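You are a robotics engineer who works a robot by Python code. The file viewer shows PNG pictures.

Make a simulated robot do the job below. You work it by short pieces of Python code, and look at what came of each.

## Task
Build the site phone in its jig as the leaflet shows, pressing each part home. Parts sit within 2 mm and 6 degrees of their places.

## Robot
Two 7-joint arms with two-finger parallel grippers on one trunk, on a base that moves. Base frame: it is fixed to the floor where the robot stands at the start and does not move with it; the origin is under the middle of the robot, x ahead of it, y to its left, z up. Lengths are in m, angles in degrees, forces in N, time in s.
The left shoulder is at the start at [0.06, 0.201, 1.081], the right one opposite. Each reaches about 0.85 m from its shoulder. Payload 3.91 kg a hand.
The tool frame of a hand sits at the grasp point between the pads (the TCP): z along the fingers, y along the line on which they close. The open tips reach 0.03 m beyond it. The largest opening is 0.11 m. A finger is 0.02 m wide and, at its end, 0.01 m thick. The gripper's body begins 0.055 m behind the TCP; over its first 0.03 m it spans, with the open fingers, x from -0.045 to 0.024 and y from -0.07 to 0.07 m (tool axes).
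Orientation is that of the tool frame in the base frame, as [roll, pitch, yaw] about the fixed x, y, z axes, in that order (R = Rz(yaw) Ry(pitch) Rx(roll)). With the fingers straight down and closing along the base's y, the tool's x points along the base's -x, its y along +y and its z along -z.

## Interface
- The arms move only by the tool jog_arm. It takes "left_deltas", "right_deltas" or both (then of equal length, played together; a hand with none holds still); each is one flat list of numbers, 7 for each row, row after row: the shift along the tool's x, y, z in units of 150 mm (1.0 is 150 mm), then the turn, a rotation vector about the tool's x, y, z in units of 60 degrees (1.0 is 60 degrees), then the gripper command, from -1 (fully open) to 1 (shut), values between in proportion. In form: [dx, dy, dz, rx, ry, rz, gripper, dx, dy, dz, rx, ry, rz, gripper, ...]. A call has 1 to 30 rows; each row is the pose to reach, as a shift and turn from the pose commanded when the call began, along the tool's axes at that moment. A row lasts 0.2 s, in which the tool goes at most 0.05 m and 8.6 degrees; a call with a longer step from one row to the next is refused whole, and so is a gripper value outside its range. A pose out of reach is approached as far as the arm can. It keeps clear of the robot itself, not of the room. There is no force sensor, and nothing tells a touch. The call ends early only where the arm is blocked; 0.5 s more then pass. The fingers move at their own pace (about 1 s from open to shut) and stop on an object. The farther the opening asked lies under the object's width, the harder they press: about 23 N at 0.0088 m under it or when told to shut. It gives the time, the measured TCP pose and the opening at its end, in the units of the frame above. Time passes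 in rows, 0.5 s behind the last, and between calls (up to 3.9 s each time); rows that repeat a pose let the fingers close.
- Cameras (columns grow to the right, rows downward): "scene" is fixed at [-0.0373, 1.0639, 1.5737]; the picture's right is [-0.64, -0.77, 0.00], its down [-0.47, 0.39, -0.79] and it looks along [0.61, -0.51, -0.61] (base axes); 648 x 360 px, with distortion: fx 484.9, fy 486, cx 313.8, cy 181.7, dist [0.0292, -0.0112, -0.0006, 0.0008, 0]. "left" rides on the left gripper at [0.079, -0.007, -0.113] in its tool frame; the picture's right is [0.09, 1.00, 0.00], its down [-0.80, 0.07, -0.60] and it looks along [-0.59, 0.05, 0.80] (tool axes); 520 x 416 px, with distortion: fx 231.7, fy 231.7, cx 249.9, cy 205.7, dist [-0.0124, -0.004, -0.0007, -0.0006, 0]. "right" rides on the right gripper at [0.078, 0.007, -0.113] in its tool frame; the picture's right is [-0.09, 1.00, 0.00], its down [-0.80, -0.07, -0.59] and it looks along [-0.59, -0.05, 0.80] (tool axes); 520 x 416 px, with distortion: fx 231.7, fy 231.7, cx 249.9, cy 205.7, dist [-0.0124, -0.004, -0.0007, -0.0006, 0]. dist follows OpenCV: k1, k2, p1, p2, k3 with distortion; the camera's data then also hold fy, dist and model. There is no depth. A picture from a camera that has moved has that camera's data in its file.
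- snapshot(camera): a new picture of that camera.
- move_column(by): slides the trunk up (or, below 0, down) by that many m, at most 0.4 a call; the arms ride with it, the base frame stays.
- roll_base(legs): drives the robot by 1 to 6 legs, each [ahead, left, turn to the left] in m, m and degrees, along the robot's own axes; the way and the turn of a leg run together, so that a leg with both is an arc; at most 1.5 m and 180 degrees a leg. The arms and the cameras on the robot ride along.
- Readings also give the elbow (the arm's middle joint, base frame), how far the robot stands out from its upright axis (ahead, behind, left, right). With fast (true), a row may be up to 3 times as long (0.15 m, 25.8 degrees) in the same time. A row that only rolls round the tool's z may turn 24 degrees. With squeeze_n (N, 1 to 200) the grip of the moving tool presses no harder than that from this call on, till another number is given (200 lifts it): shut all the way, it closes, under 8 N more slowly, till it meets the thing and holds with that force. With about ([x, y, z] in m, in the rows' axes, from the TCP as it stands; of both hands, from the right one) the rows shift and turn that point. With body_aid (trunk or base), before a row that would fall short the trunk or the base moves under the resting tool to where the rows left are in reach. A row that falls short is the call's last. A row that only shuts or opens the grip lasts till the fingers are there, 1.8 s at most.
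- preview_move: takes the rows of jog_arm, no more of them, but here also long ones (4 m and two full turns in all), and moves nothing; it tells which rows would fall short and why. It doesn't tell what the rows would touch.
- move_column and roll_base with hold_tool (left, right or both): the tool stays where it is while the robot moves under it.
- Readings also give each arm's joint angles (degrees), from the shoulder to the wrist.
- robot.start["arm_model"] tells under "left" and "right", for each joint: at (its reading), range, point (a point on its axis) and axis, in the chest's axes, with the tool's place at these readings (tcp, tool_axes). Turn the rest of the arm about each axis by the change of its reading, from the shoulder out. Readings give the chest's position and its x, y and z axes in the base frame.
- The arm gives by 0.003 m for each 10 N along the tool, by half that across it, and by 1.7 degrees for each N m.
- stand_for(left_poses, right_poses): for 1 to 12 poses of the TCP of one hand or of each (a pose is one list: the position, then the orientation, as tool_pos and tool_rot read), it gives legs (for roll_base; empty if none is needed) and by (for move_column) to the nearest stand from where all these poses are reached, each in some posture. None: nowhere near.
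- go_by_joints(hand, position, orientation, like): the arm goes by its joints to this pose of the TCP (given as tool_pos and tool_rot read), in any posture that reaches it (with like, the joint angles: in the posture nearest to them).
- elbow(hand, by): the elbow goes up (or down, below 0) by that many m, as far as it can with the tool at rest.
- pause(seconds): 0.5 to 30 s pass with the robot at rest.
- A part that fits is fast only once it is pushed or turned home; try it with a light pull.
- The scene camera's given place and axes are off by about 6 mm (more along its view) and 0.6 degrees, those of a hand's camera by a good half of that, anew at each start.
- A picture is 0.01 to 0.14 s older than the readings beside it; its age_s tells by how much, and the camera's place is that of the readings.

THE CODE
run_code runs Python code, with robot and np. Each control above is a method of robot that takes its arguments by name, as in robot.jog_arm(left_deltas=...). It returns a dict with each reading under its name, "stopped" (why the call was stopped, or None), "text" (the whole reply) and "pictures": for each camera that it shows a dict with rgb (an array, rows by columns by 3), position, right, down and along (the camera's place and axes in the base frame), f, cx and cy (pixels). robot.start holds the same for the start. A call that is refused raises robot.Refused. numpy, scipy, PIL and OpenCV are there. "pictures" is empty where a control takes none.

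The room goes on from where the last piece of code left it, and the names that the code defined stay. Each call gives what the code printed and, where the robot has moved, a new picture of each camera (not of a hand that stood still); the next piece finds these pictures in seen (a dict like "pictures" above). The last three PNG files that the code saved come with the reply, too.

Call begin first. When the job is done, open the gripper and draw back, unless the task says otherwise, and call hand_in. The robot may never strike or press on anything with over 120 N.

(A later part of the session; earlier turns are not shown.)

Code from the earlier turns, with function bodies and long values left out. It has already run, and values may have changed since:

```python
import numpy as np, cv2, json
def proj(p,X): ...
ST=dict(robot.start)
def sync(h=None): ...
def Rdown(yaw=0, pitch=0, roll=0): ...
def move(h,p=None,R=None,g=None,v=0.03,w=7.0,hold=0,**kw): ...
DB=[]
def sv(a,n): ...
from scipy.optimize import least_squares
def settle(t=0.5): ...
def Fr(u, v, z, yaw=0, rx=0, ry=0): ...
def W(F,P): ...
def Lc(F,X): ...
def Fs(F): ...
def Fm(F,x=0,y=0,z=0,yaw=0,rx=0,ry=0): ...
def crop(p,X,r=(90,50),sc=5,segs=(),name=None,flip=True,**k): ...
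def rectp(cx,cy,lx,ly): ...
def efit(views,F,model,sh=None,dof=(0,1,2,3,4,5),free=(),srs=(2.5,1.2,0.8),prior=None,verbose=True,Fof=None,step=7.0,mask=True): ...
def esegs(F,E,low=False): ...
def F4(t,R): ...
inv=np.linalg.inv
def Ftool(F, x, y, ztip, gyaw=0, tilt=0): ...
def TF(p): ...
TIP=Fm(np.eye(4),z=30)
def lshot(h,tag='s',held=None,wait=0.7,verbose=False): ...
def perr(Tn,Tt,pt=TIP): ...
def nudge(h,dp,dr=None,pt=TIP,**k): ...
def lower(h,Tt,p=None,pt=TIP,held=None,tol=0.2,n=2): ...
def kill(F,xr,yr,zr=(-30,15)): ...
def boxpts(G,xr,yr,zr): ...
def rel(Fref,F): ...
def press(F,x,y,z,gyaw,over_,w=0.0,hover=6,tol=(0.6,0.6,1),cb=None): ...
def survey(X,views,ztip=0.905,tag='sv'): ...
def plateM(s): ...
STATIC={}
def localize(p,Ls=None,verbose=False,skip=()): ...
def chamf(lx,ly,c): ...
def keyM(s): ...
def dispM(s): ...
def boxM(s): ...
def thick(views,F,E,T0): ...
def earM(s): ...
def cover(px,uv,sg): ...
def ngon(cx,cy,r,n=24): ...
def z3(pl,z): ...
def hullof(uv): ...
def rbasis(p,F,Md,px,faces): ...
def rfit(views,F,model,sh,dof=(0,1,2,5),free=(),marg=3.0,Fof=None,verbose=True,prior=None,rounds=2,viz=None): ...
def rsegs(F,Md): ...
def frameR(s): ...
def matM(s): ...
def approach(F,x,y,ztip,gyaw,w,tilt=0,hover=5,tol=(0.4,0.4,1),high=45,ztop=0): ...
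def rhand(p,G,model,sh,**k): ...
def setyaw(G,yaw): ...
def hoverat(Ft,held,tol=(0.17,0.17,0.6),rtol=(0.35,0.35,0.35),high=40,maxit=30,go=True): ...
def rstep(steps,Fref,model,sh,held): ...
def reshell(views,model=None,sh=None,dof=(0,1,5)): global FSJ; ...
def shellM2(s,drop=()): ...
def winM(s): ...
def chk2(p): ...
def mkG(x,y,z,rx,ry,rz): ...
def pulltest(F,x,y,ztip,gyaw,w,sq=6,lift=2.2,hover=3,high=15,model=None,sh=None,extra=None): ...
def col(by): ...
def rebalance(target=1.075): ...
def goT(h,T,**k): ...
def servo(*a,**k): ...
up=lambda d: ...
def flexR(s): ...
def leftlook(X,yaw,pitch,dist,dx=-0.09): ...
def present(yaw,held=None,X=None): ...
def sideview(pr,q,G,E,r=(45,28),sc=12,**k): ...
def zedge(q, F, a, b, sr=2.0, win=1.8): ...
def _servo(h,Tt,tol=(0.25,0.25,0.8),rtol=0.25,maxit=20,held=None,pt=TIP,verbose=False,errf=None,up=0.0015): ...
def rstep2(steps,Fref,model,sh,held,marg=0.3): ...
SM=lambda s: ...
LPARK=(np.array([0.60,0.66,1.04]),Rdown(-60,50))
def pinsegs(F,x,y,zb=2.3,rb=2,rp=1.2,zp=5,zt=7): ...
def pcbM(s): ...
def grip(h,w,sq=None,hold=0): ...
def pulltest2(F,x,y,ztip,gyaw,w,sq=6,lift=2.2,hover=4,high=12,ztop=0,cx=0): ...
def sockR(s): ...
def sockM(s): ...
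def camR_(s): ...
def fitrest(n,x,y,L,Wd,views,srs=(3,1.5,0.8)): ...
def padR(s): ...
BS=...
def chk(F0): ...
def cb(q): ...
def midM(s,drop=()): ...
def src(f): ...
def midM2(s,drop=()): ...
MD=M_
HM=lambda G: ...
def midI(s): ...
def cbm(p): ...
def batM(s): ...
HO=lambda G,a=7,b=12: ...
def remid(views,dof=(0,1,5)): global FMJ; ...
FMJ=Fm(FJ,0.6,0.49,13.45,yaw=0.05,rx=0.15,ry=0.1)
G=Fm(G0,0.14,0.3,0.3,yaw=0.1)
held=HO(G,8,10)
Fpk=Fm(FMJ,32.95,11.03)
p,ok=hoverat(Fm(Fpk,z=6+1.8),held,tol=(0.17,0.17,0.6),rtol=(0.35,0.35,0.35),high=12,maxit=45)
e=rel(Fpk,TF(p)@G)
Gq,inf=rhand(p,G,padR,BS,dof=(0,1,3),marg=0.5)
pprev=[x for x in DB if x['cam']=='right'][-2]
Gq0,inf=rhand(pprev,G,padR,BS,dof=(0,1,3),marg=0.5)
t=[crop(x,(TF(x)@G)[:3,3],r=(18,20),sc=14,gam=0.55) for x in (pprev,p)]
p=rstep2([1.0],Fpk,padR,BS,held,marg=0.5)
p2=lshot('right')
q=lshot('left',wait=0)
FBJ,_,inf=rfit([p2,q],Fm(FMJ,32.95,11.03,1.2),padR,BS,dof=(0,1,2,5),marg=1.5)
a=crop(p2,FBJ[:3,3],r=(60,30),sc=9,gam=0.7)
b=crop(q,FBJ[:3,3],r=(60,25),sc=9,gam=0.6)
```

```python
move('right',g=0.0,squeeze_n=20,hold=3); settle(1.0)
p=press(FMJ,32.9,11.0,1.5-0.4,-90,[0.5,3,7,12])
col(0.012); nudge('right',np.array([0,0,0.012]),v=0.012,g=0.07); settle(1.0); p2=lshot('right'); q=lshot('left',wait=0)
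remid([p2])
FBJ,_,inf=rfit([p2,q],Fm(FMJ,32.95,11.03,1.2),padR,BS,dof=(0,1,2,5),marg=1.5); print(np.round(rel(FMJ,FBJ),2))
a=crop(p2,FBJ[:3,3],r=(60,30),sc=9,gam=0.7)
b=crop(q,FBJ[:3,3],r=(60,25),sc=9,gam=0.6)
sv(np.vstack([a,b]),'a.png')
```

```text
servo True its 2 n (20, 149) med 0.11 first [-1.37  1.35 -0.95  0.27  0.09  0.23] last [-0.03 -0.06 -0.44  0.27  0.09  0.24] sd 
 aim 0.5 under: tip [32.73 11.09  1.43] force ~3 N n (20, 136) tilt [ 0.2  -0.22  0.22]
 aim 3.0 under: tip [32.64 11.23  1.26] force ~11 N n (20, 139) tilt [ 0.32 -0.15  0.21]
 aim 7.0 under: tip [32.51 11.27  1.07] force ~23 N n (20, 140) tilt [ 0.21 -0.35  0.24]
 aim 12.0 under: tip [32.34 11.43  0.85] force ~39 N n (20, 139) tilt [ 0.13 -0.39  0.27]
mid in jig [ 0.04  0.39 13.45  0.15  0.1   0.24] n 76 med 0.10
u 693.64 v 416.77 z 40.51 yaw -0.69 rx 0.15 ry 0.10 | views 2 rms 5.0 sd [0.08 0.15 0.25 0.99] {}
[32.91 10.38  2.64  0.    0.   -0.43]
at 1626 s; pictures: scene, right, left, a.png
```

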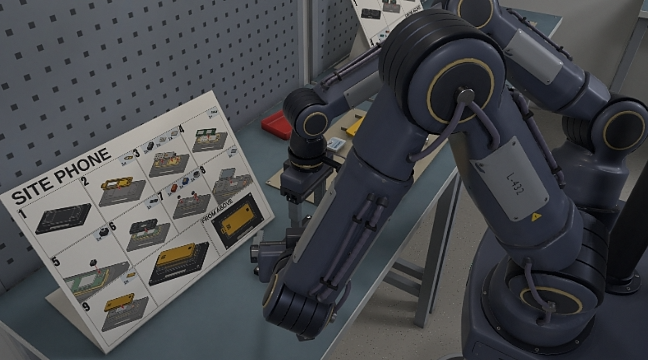

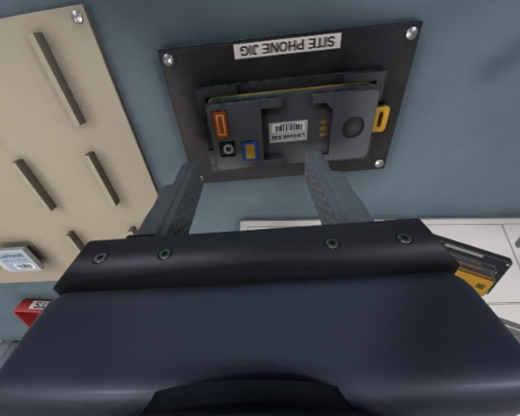

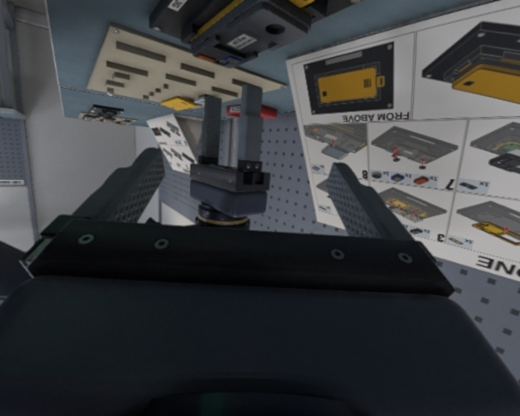

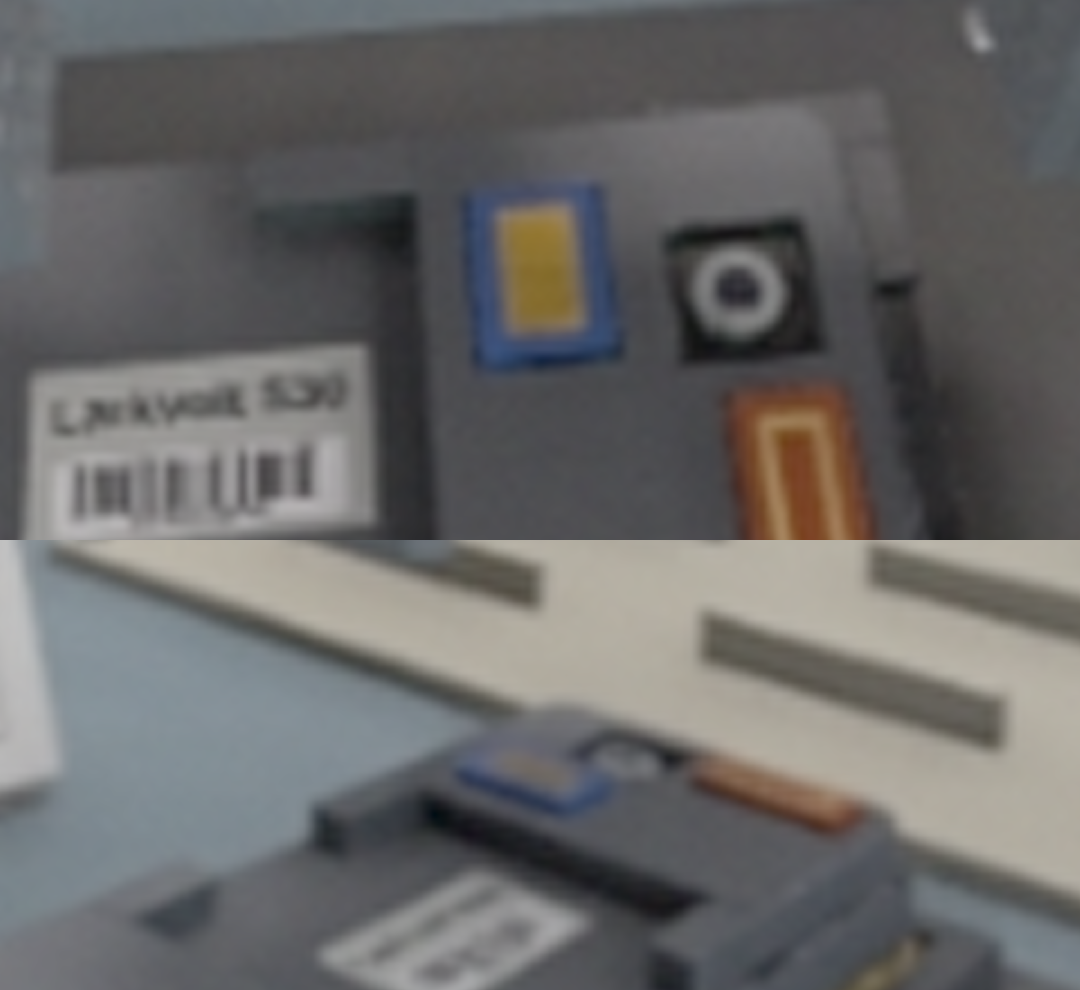

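```python
nudge('right',np.array([0,0,0.03]),v=0.02)
move('right',[0.68,0.15,0.98],Rdown(0),v=0.025,g=0.08); rebalance()
XS=np.array([0.637,-0.058,0.861])
S13=survey(XS,[(0,0,0,-0.2,0),(0,25,0,-0.12,0),(45,20,0,-0.12,0),(90,0,0,-0.2,0),(90,25,0,-0.12,0),(120,20,0,-0.12,0)],ztip=0.895)
ims=[crop(p,XS,r=(32,26),sc=8,gam=0.8) for p in S13]
while len(ims)<6: ims.append(ims[0]*0)
sv(np.vstack([np.hstack(ims[:3]),np.hstack(ims[3:6])]),'a.png')
```

```text
survey [((2, 35), 0.08), ((1, 36), 0.08), ((3, 59), 0.06), ((3, 25), 0.1), ((0, 45), 0.09), ((0, 43), 0.07)] [51.5, 39.8, 48.1, 98.1, -35.3, 68.2, -109.4]
at 1646 s; pictures: scene, right, left, a.png
```

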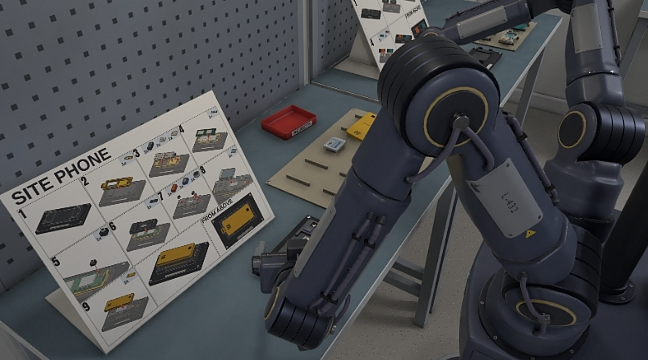

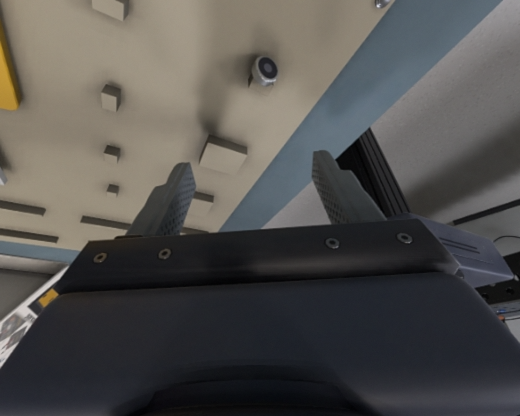

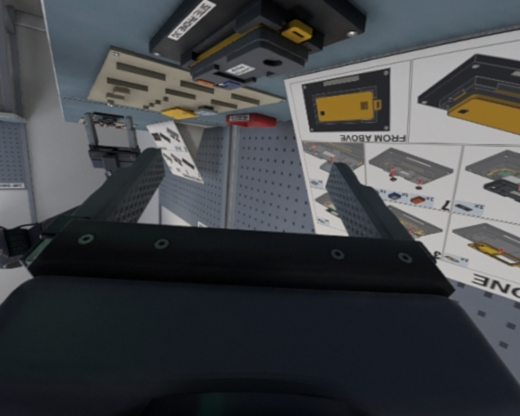

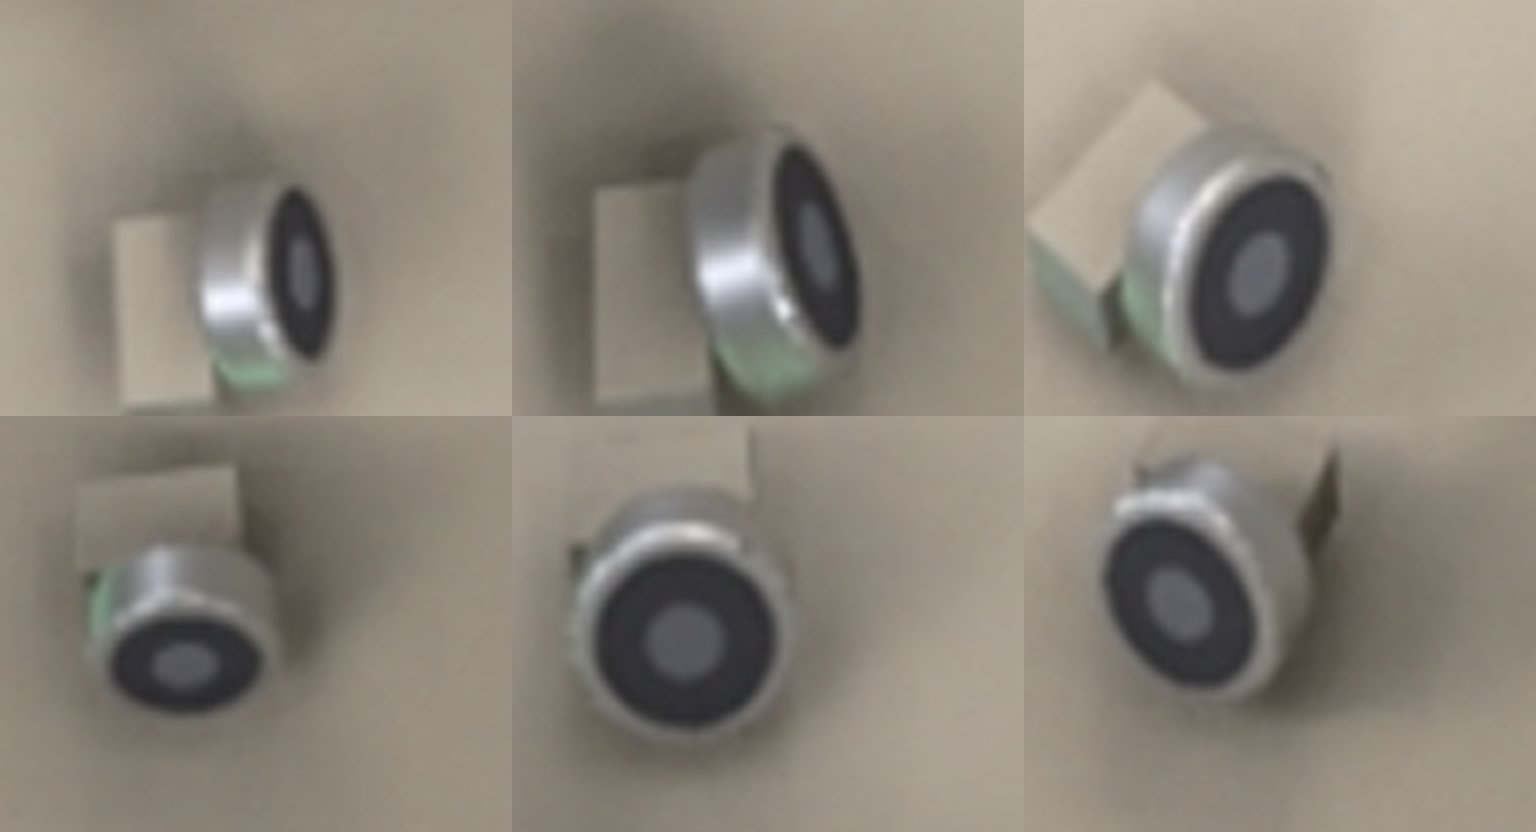

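```python
def spkR(s): return dict(prisms=[(ngon(0,0,s['r']),0,s['T'])],marks=[(ngon(0,0,s['rd']),s['dz']),(ngon(0,0,s['rc']),s['dz2'])])
SP_=dict(r=7.8,T=6.0,rd=6.5,rc=2.8,dz=0.2,dz2=0.3)
# triangulate the cap centre from the six crops
px=[(303,273),(819-512,244),(1258-1024,273),(185,665-416),(684-512,641-416),(1181-1024,604-416)]
A=np.zeros((3,3)); b=np.zeros(3); UV=[]
for p,(x,y) in zip(S13,px):
    c=np.round(proj(p,XS)); UV.append(np.array([c[0]+32-(x+0.5)/8-0.5,c[1]+26-(y+0.5)/8-0.5]))
f=least_squares(lambda X:np.concatenate([proj(p,X)-uv for p,uv in zip(S13,UV)]),XS); print(f.x,np.round(f.fun,1))
FK=Fr(f.x[0]*1000,f.x[1]*1000,(f.x[2]-0.85)*1000,0,0,65)
FK,SP_,inf=rfit(S13,FK,spkR,SP_,dof=(0,1,2,3,4),free=('r','T','rd','rc','dz','dz2'),marg=1.5,rounds=3,viz='fit.png')
ims=[crop(p,FK[:3,3],r=(32,26),sc=8,gam=0.8,segs=rsegs(FK,spkR(SP_))) for p in S13]
sv(np.vstack([np.hstack(ims[:3]),np.hstack(ims[3:6])]),'a.png'); print(np.round(FK[:3,:3],3))
```

```text
[ 0.6311 -0.0616  0.8654] [ 0.3  0.5  0.4  0.1 -0.2 -0.1  0.3 -0.   0.  -0.2  0.4 -0. ]
u 631.02 v -60.98 z 15.64 yaw -0.00 rx 2.92 ry 62.08 | views 6 rms 7.2 sd [0.04 0.02 0.05 0.23 0.24] {'r': '6.83+-0.04', 'T': '4.39+-0.11', 'rd': '6.39+-0.03', 'rc': '2.67+-0.04', 'dz': '0.70+-0.05', 'dz2': '0.57+-0.07'}
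[[ 0.     0.999 -0.051]
 [-0.468 -0.045 -0.882]
 [-0.884  0.024  0.468]]
at 1646 s; pictures: fit.png, a.png
```

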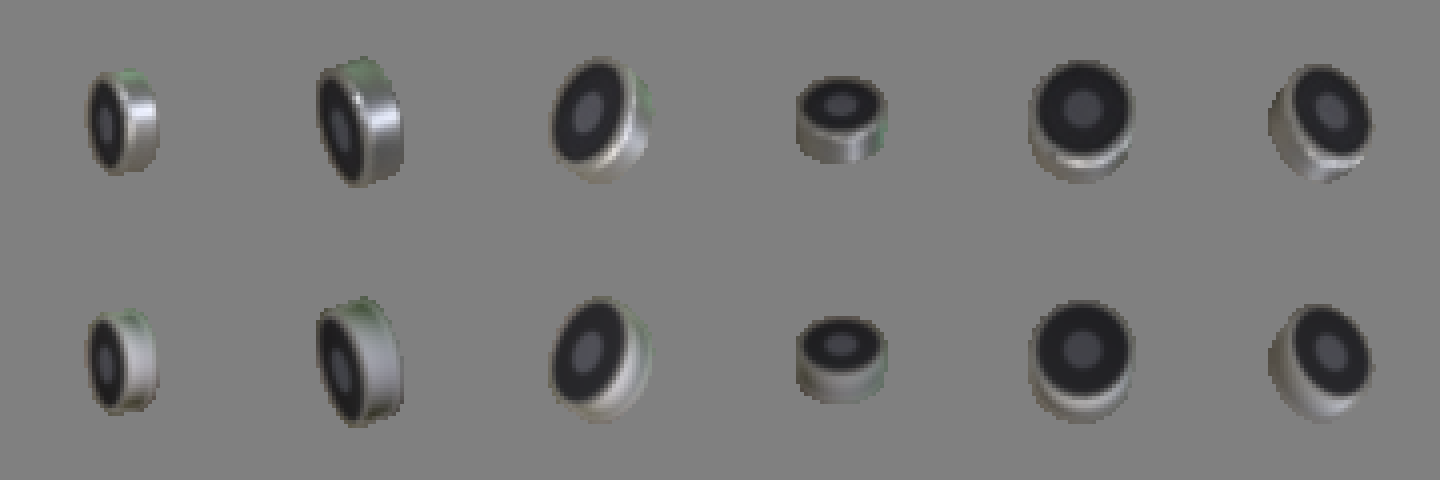

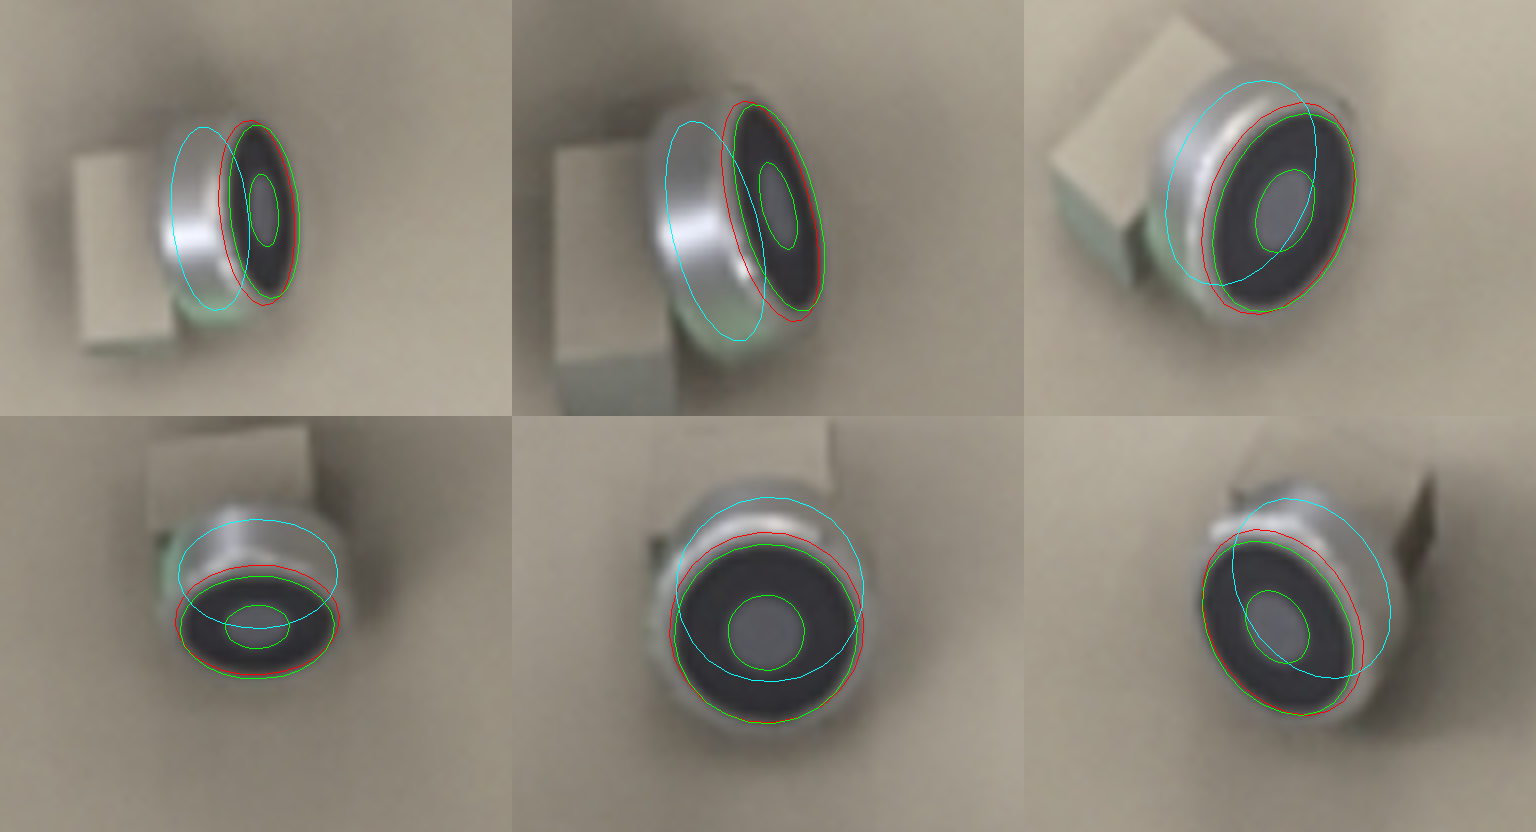

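```python
FK=Fm(FK,z=0.5); SP_.update(r=7.9,T=6.0,rd=6.4,rc=2.7,dz=0.2,dz2=0.15)
FK,SP_,inf=rfit(S13,FK,spkR,SP_,dof=(0,1,2,3,4),marg=1.5,rounds=2)
Fpo,PO,inf=efit(S13[:4],Fr(631,-51,16,-2),boxM,dict(L=8,Wd=14,T=10),dof=(0,1,5),free=('L','Wd'),srs=(3,1.5,0.8))
ims=[crop(p,FK[:3,3],r=(32,26),sc=8,gam=0.8,segs=rsegs(FK,spkR(SP_))+esegs(Fpo,boxM(PO))) for p in S13]
sv(np.vstack([np.hstack(ims[:3]),np.hstack(ims[3:6])]),'a.png')
# frame with Y horizontal
n=FK[:3,2]; Y=np.cross([0,0,1.],n); Y/=np.linalg.norm(Y); FK=F4(FK[:3,3],np.c_[np.cross(Y,n),Y,n]); print(np.round(FK,4), np.degrees(np.arccos(n[2])))
print('post in spk',np.round(Lc(FK,W(Fpo,z3(rectp(0,0,PO['L'],PO['Wd']),0))),1))
F40,C40=STATIC['p40']; print(Fs(F40),np.round(np.vstack([C40[0],C40[1]]).min(0),1),np.round(np.vstack([C40[0],C40[1]]).max(0),1))
Tg=Ftool(FK,0,0,-4.2,0,-29)
for a in(-10,0,10): print('tip corner',np.round((Tg@np.array([a/1000,0,0.03,1]))[:3]*1000-[0,0,850],1))
print(np.round(Tg[:3,:3],2))
```

```text
u 630.99 v -61.34 z 15.72 yaw 0.23 rx 1.93 ry 64.02 | views 6 rms 8.0 sd [0.03 0.02 0.03 0.21 0.18] {}
u 629.57 v -51.03 z 16.00 yaw 0.36 rx 0.00 ry 0.00 | n 21 med 0.10 sd [0.03 0.04 0.44] {'L': '9.99+-0.07', 'Wd': '13.69+-0.07'}
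[[-0.0146  0.9994 -0.0301  0.631 ]
 [-0.4375 -0.0334 -0.8986 -0.0613]
 [-0.8991  0.      0.4378  0.8657]
 [ 0.      0.      0.      1.    ]] 64.03857004622974
post in spk [[ -6.8  -8.8 -13.3]
 [ -2.4  -8.4  -4.4]
 [ -2.7   5.3  -4.8]
 [ -7.    4.9 -13.8]]
u 715.56 v 54.43 z 15.98 yaw -0.51 rx 0.00 ry 0.00 [-4.8 -4.9  0. ] [4.8 4.9 0. ]
tip corner [631.4 -49.4  19.6]
tip corner [631.1 -57.6  13.9]
tip corner [630.8 -65.7   8.1]
[[-0.03 -1.    0.02]
 [-0.82  0.03  0.57]
 [-0.57  0.   -0.82]]
at 1646 s; pictures: a.png
```

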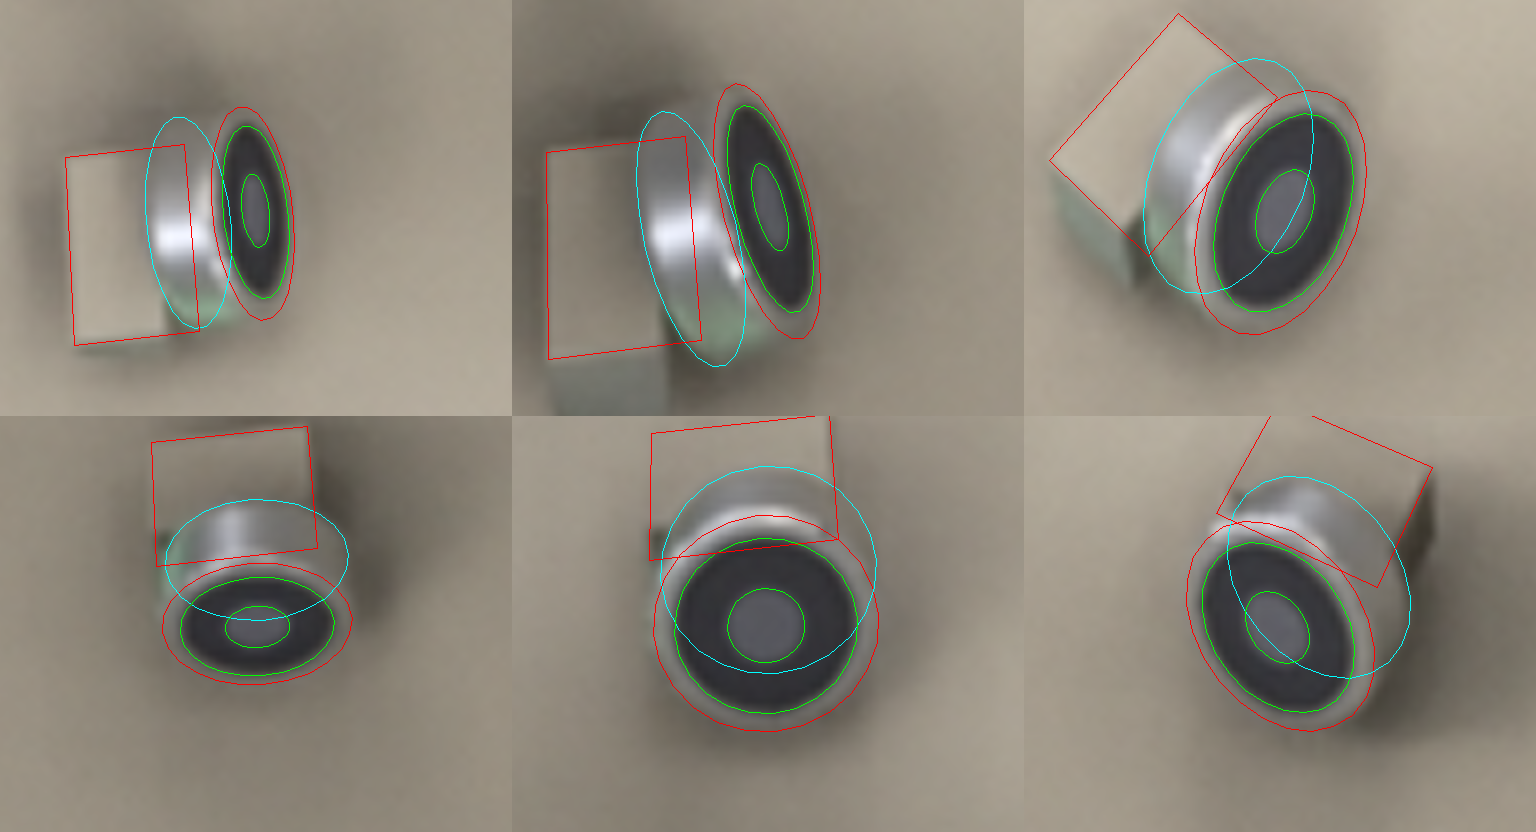

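```python
TILT=-29
Tg=Ftool(FK,0,0,-4.8,0,TILT)@F4(np.array([-0.002,0,0]),np.eye(3))
for a in(-10,0,10): print('tip corner',np.round((Tg@np.array([a/1000,0,0.03,1]))[:3]*1000-[0,0,850],1))
upT=lambda T,d:F4(T[:3,3]+[0,0,d/1000],T[:3,:3])
goT('right',upT(Tg,50),g=0.028,v=0.02); print(ST['right_joint angles']); rebalance()
goT('right',upT(Tg,22),v=0.012)
p,ok=servo('right',upT(Tg,22),tol=(1.2,1.2,1.5),rtol=0.4,maxit=4)
nudge('right',np.array([0,0,-0.006])); p,ok=servo('right',upT(Tg,16),tol=(0.3,0.5,1),rtol=0.4,maxit=14)
Fq,_,inf=rfit([p],FK,spkR,SP_,dof=(0,1),marg=1.0); print(np.round(rel(FK,Fq),2),ST['right_joint angles'])
crop(p,FK[:3,3],r=(70,50),sc=8,segs=rsegs(FK,spkR(SP_)),name='a.png',gam=0.8);
# reach check for the set-down
Fset=Fm(F40,z=6); Gn=inv(Tg)@FK; Ts=Fset@inv(Gn); print(np.round(Ts,3))
```

```text
tip corner [631.5 -47.2  20.5]
tip corner [631.2 -55.4  14.8]
tip corner [630.9 -63.6   9. ]
[66.9, 40.3, 50.9, 92.6, -17.8, 65.6, -102.5]
servo True its 0 n (1, 43) med 0.14 first [-0.91 -0.31 -1.06 -0.02  0.06 -0.11] last [-0.91 -0.31 -1.06 -0.02  0.06 -0.11] sd 
servo True its 4 n (1, 38) med 0.10 first [-1.56 -1.   -0.82 -0.06  0.02 -0.17] last [ 0.12 -0.22  0.05 -0.05  0.03 -0.17] sd 
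u 631.01 v -61.24 z 15.91 yaw -1.92 rx 0.00 ry 64.04 | views 1 rms 6.2 sd [0.03 0.03] {}
[-0.21  0.02  0.   -0.    0.   -0.  ] [66.3, 44.3, 48.6, 92.6, -20.0, 62.5, -103.9]
[[-0.008 -1.    -0.004  0.716]
 [-0.875  0.009 -0.485  0.071]
 [ 0.485 -0.    -0.875  0.892]
 [ 0.     0.     0.     1.   ]]
at 1656 s; pictures: scene, right, a.png
```

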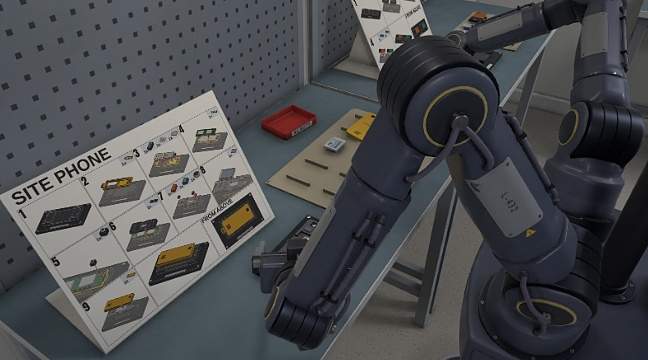

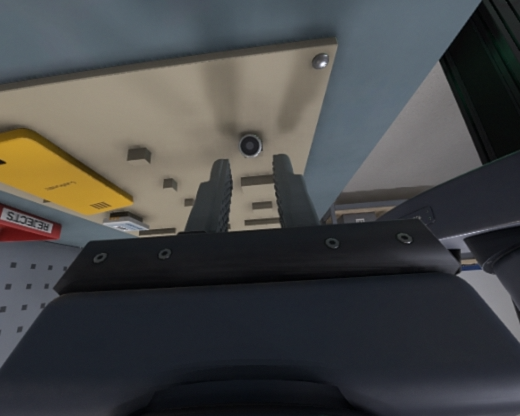

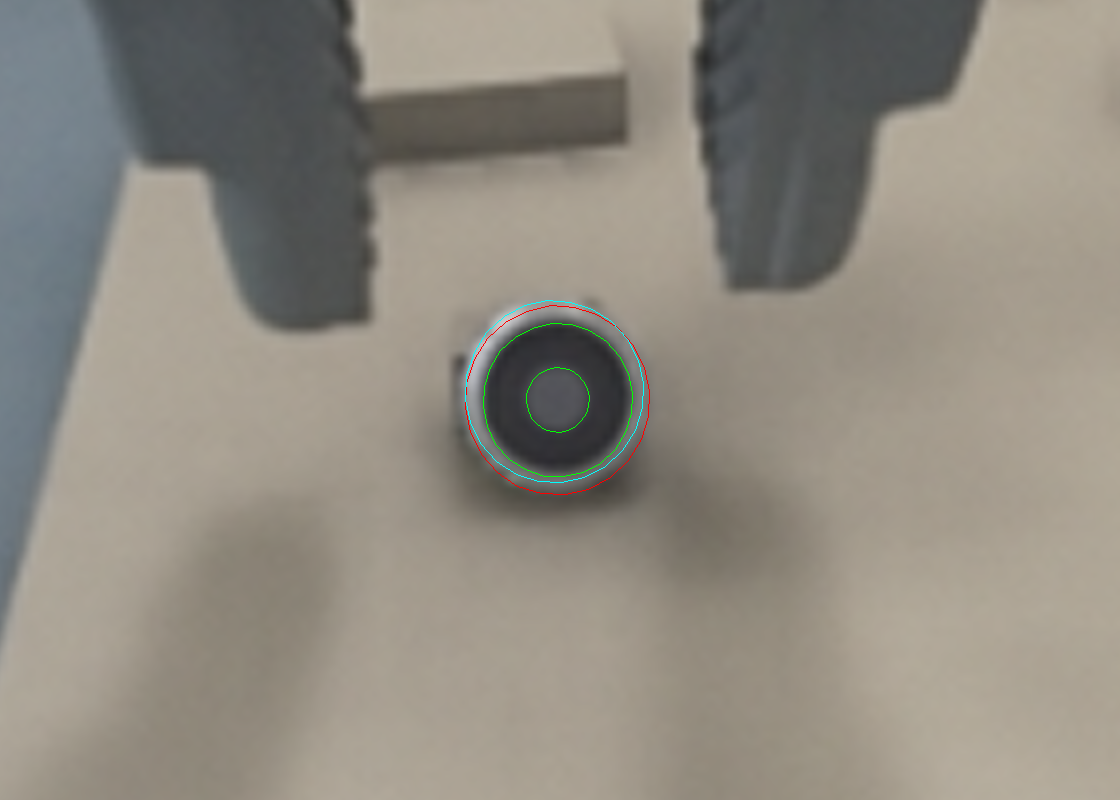

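```python
p=lower('right',Tg,p,tol=0.3)
dp,dr=perr(TF(p),Tg,TIP)
if abs(dp[0])>0.00035 or abs(dp[1])>0.0007 or abs(dp[2])>0.0006:
    p,ok=servo('right',Tg,tol=(0.3,0.6,0.5),rtol=0.5,maxit=14)
Fq,_,inf=rfit([p],FK,spkR,SP_,dof=(0,1),marg=1.0); G0=inv(TF(p))@Fq; print(np.round(rel(FK,Fq),2),'tip in spk',np.round(Lc(Fq,(TF(p)@TIP)[:3,3]),2))
print('killed',kill(FK,(-10,10),(-10,10),(-7,3)))
print(grip('right',0.020))
print(grip('right',0.0,7))
HK=lambda G:[boxpts(G,(-9,9),(-9,9),(-7,1.5))]
p=lshot('right',held=HK(G0)); Ga,inf=rhand(p,G0,spkR,SP_,dof=(0,1),marg=0.5); print('closed',np.round(rel(G0,Ga),2))
crop(p,FK[:3,3],r=(50,35),sc=10,segs=rsegs(TF(p)@Ga,spkR(SP_)),name='a.png',gam=0.8);
```

```text
lowered: err [-0.23 -0.21  0.17] [-0.07  0.03 -0.15] n (1, 24)
u 630.96 v -61.30 z 15.79 yaw -1.92 rx 0.00 ry 64.04 | views 1 rms 6.7 sd [0.04 0.05] {}
[-0.08 -0.03  0.   -0.    0.   -0.  ] tip in spk [-1.62  0.26 -6.04]
killed 0
0.0197
0.0155
u 630.03 v -61.29 z 15.83 yaw -1.85 rx -0.24 ry 64.44 | views 1 rms 5.1 sd [0.05 0.06] {}
closed [-0.23  0.22  0.    0.    0.    0.  ]
at 1661 s; pictures: scene, right, left, a.png
```

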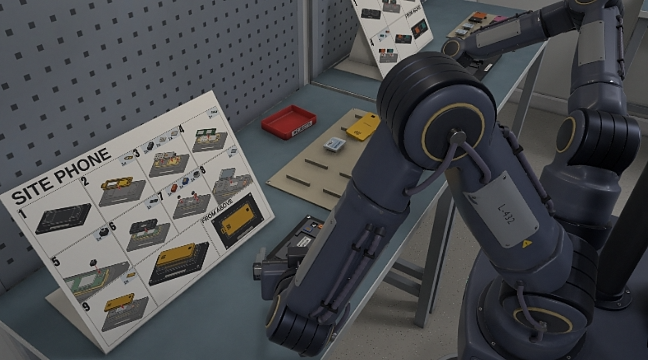

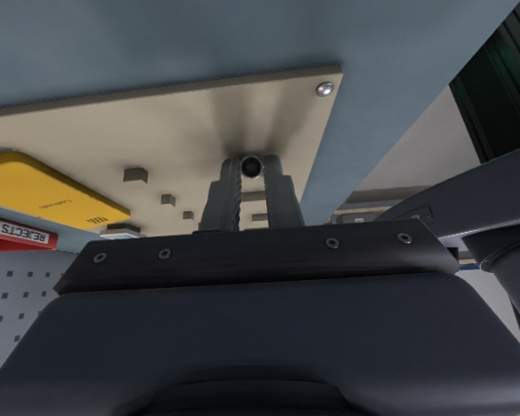

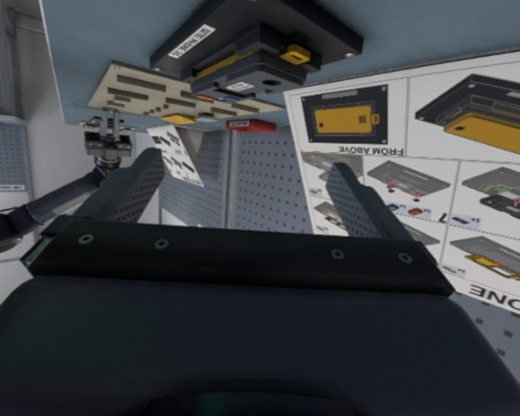

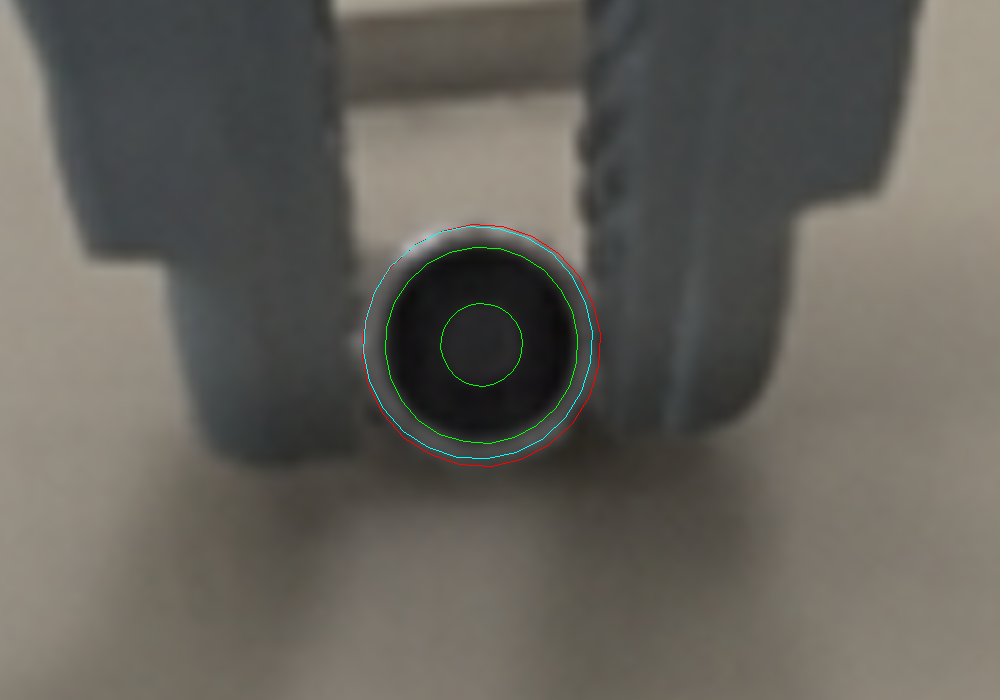

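```python
col(0.008); nudge('right',np.array([0,-0.003,0.04]),v=0.012)
p=lshot('right',held=HK(G0)); Ga,inf=rhand(p,G0,spkR,SP_,dof=(0,1),marg=0.5); print('lifted',np.round(rel(G0,Ga),2),p['w'])
G=Ga; held=HK(G)
Fset=Fm(F40,z=6)
goT('right',upT(Fset,50)@inv(G),v=0.015,w=5); print(ST['right_joint angles']); rebalance()
goT('right',upT(Fset,14)@inv(G),v=0.012)
p=lshot('right',held=held); Ga,inf=rhand(p,G,spkR,SP_,dof=(0,1),marg=0.5); print('turned',np.round(rel(G,Ga),2),p['w'],p['nlm'],np.round(rel(Fset,TF(p)@G),2))
crop(p,(TF(p)@G)[:3,3],r=(70,50),sc=8,segs=rsegs(TF(p)@Ga,spkR(SP_))+esegs(F40,boxM(dict(L=9.6,Wd=9.8,T=10))),name='a.png',gam=0.8);
```

```text
u 631.81 v -64.36 z 63.72 yaw -1.67 rx 0.11 ry 64.50 | views 1 rms 6.4 sd [0.05 0.06] {}
lifted [-0.23  0.26  0.    0.    0.    0.  ] 0.0155
[1.9, 47.8, 23.6, 89.2, -64.8, 80.9, -40.4]
u 715.43 v 54.56 z 34.35 yaw -0.67 rx -0.25 ry 0.20 | views 1 rms 8.0 sd [0.03 0.03] {}
turned [-0.07 -0.14 -0.   -0.    0.   -0.  ] 0.0155 (3, 37) [-0.05  0.   12.37 -0.25  0.2  -0.16]
at 1670 s; pictures: scene, right, left, a.png
```

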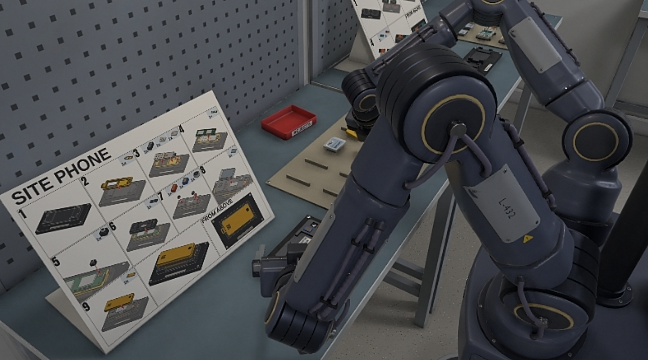

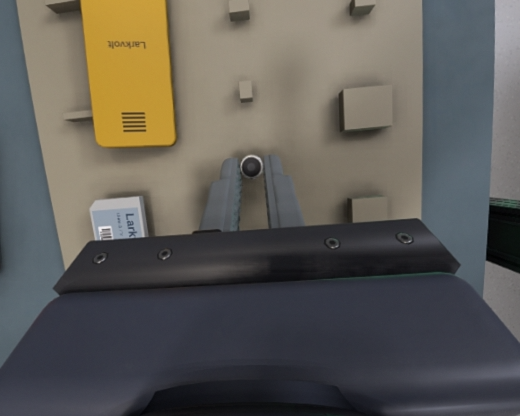

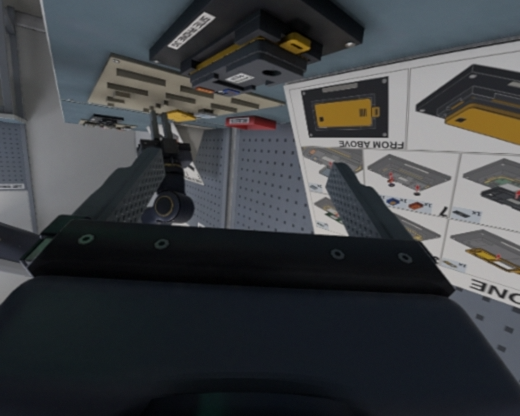

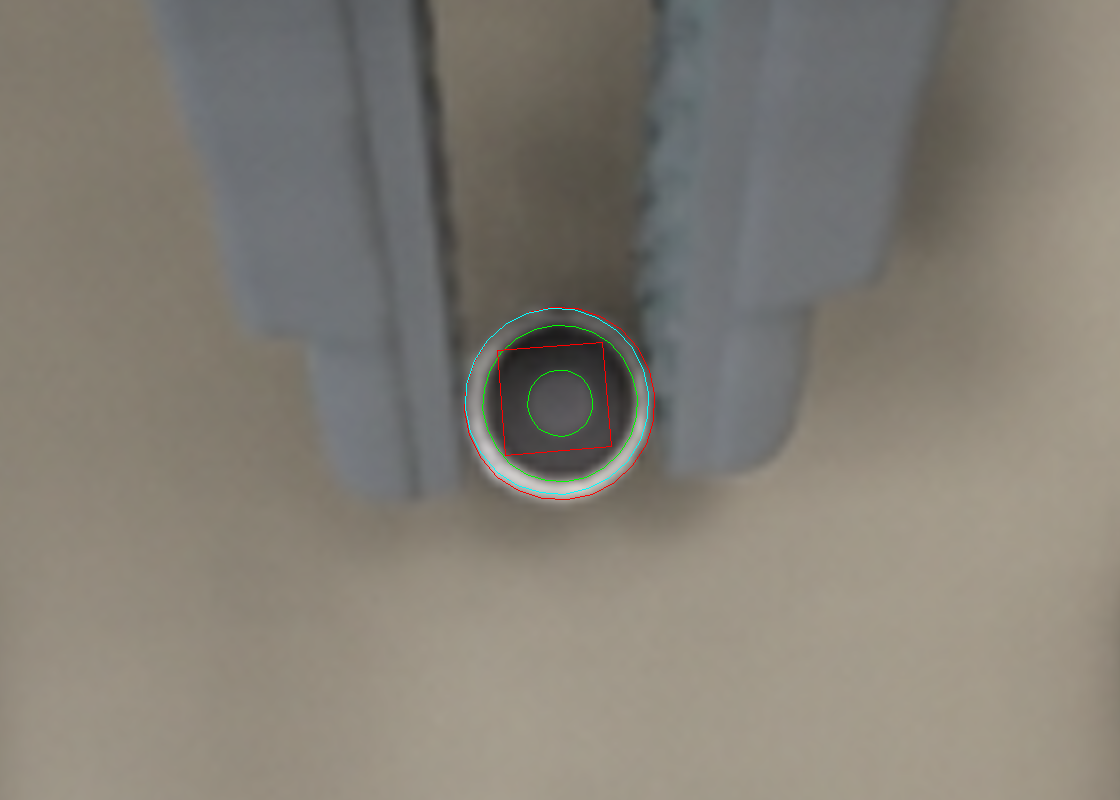

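```python
p=rstep2([10.5],Fset,spkR,SP_,held,marg=0.5)
e=rel(Fset,TF(p)@G)
if np.hypot(e[0],e[1])<1.2:
    p=rstep2([e[2]+0.3],Fset,spkR,SP_,held,marg=0.5)
    print(grip('right',0.024)); col(0.018); p=lshot('right')
    FK2,_,inf=rfit([p],Fset,spkR,SP_,dof=(0,1),marg=1.0); print(np.round(rel(Fset,FK2),2))
crop(p,Fset[:3,3],r=(70,50),sc=8,segs=rsegs(Fset,spkR(SP_)),name='a.png',gam=0.8);
```

```text
down 10.5 [ 0.48 -0.63  1.73 -0.26  0.18 -0.17] n (2, 35) w 0.0155 slip [-0.06 -0.13]
down 2.0 [ 0.45 -0.43  0.29 -0.29  0.06 -0.19] n (2, 35) w 0.0155 slip [-0.01 -0.15]
0.0241
u 714.64 v 54.66 z 21.98 yaw -0.51 rx 0.00 ry 0.00 | views 1 rms 7.7 sd [0.04 0.05] {}
[-0.22 -0.92  0.    0.    0.    0.  ]
at 1676 s; pictures: scene, right, left, a.png
```

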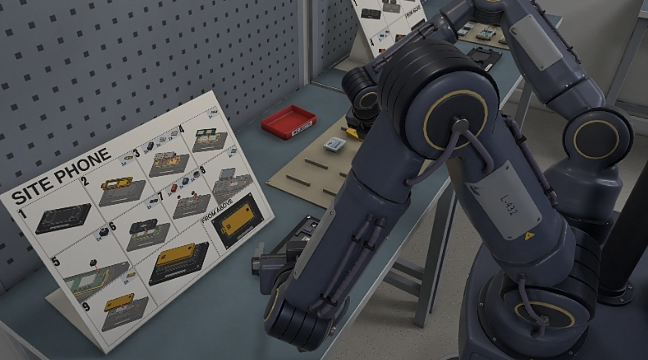

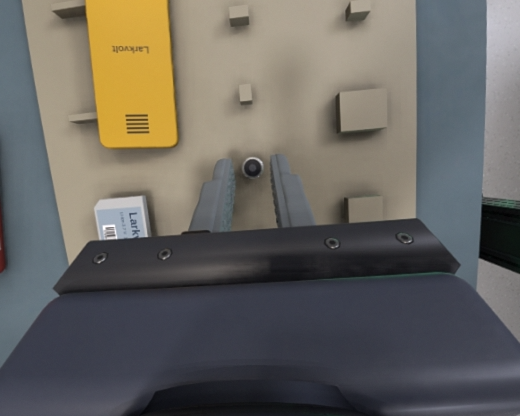

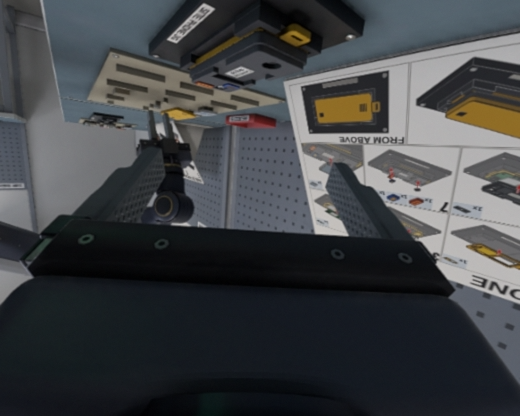

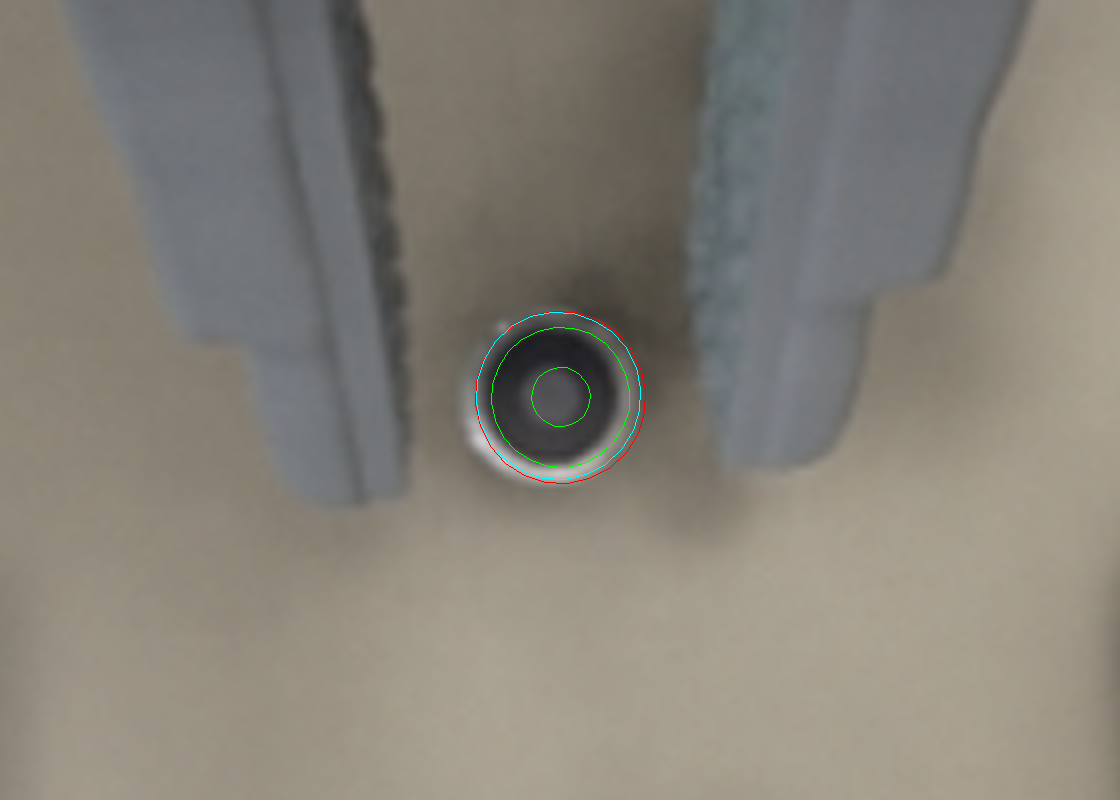

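```python
P40=STATIC.pop('p40'); kill(F40,(-10,10),(-10,10),(-3,3))
nudge('right',np.array([0,0,0.025]),v=0.015)
move('left',LPARK[0],LPARK[1],v=0.025); sync()
S14=[p]+survey(FK2[:3,3],[(90,0,0,-0.2,0),(45,20,0,-0.12,0),(0,20,0,-0.12,0),(-40,0,0,-0.2,0)],ztip=0.90)
FK3,SP2,inf=rfit(S14,FK2,spkR,SP_,dof=(0,1,2,3,4),marg=1.0); print(np.round(rel(Fset,FK3),2))
FK3,SP2,inf=rfit(S14,FK2,spkR,SP_,dof=(0,1),free=('rd','rc','dz','dz2'),marg=1.0); print(np.round(rel(Fset,FK3),2))
ims=[crop(x,FK3[:3,3],r=(24,22),sc=8,gam=0.8,segs=rsegs(FK3,spkR(SP2))) for x in S14[1:]]
sv(np.hstack(ims),'a.png')
```

```text
survey [((4, 36), 0.08), ((1, 49), 0.07), ((7, 36), 0.07), ((5, 30), 0.08)] [6.6, 41.4, 5.4, 83.6, -28.4, 57.4, 52.9]
u 714.60 v 54.65 z 22.88 yaw -0.51 rx -2.60 ry -2.30 | views 5 rms 6.0 sd [0.01 0.02 0.06 0.3  0.26] {}
[-0.21 -0.97  0.9  -2.6  -2.3  -0.  ]
u 714.57 v 54.61 z 21.98 yaw -0.51 rx 0.00 ry 0.00 | views 5 rms 6.3 sd [0.01 0.02] {'rd': '6.44+-0.01', 'rc': '2.70+-0.04', 'dz': '1.04+-0.07', 'dz2': '1.06+-0.13'}
[-0.17 -0.99  0.    0.    0.    0.  ]
at 1688 s; pictures: scene, right, left, a.png
```

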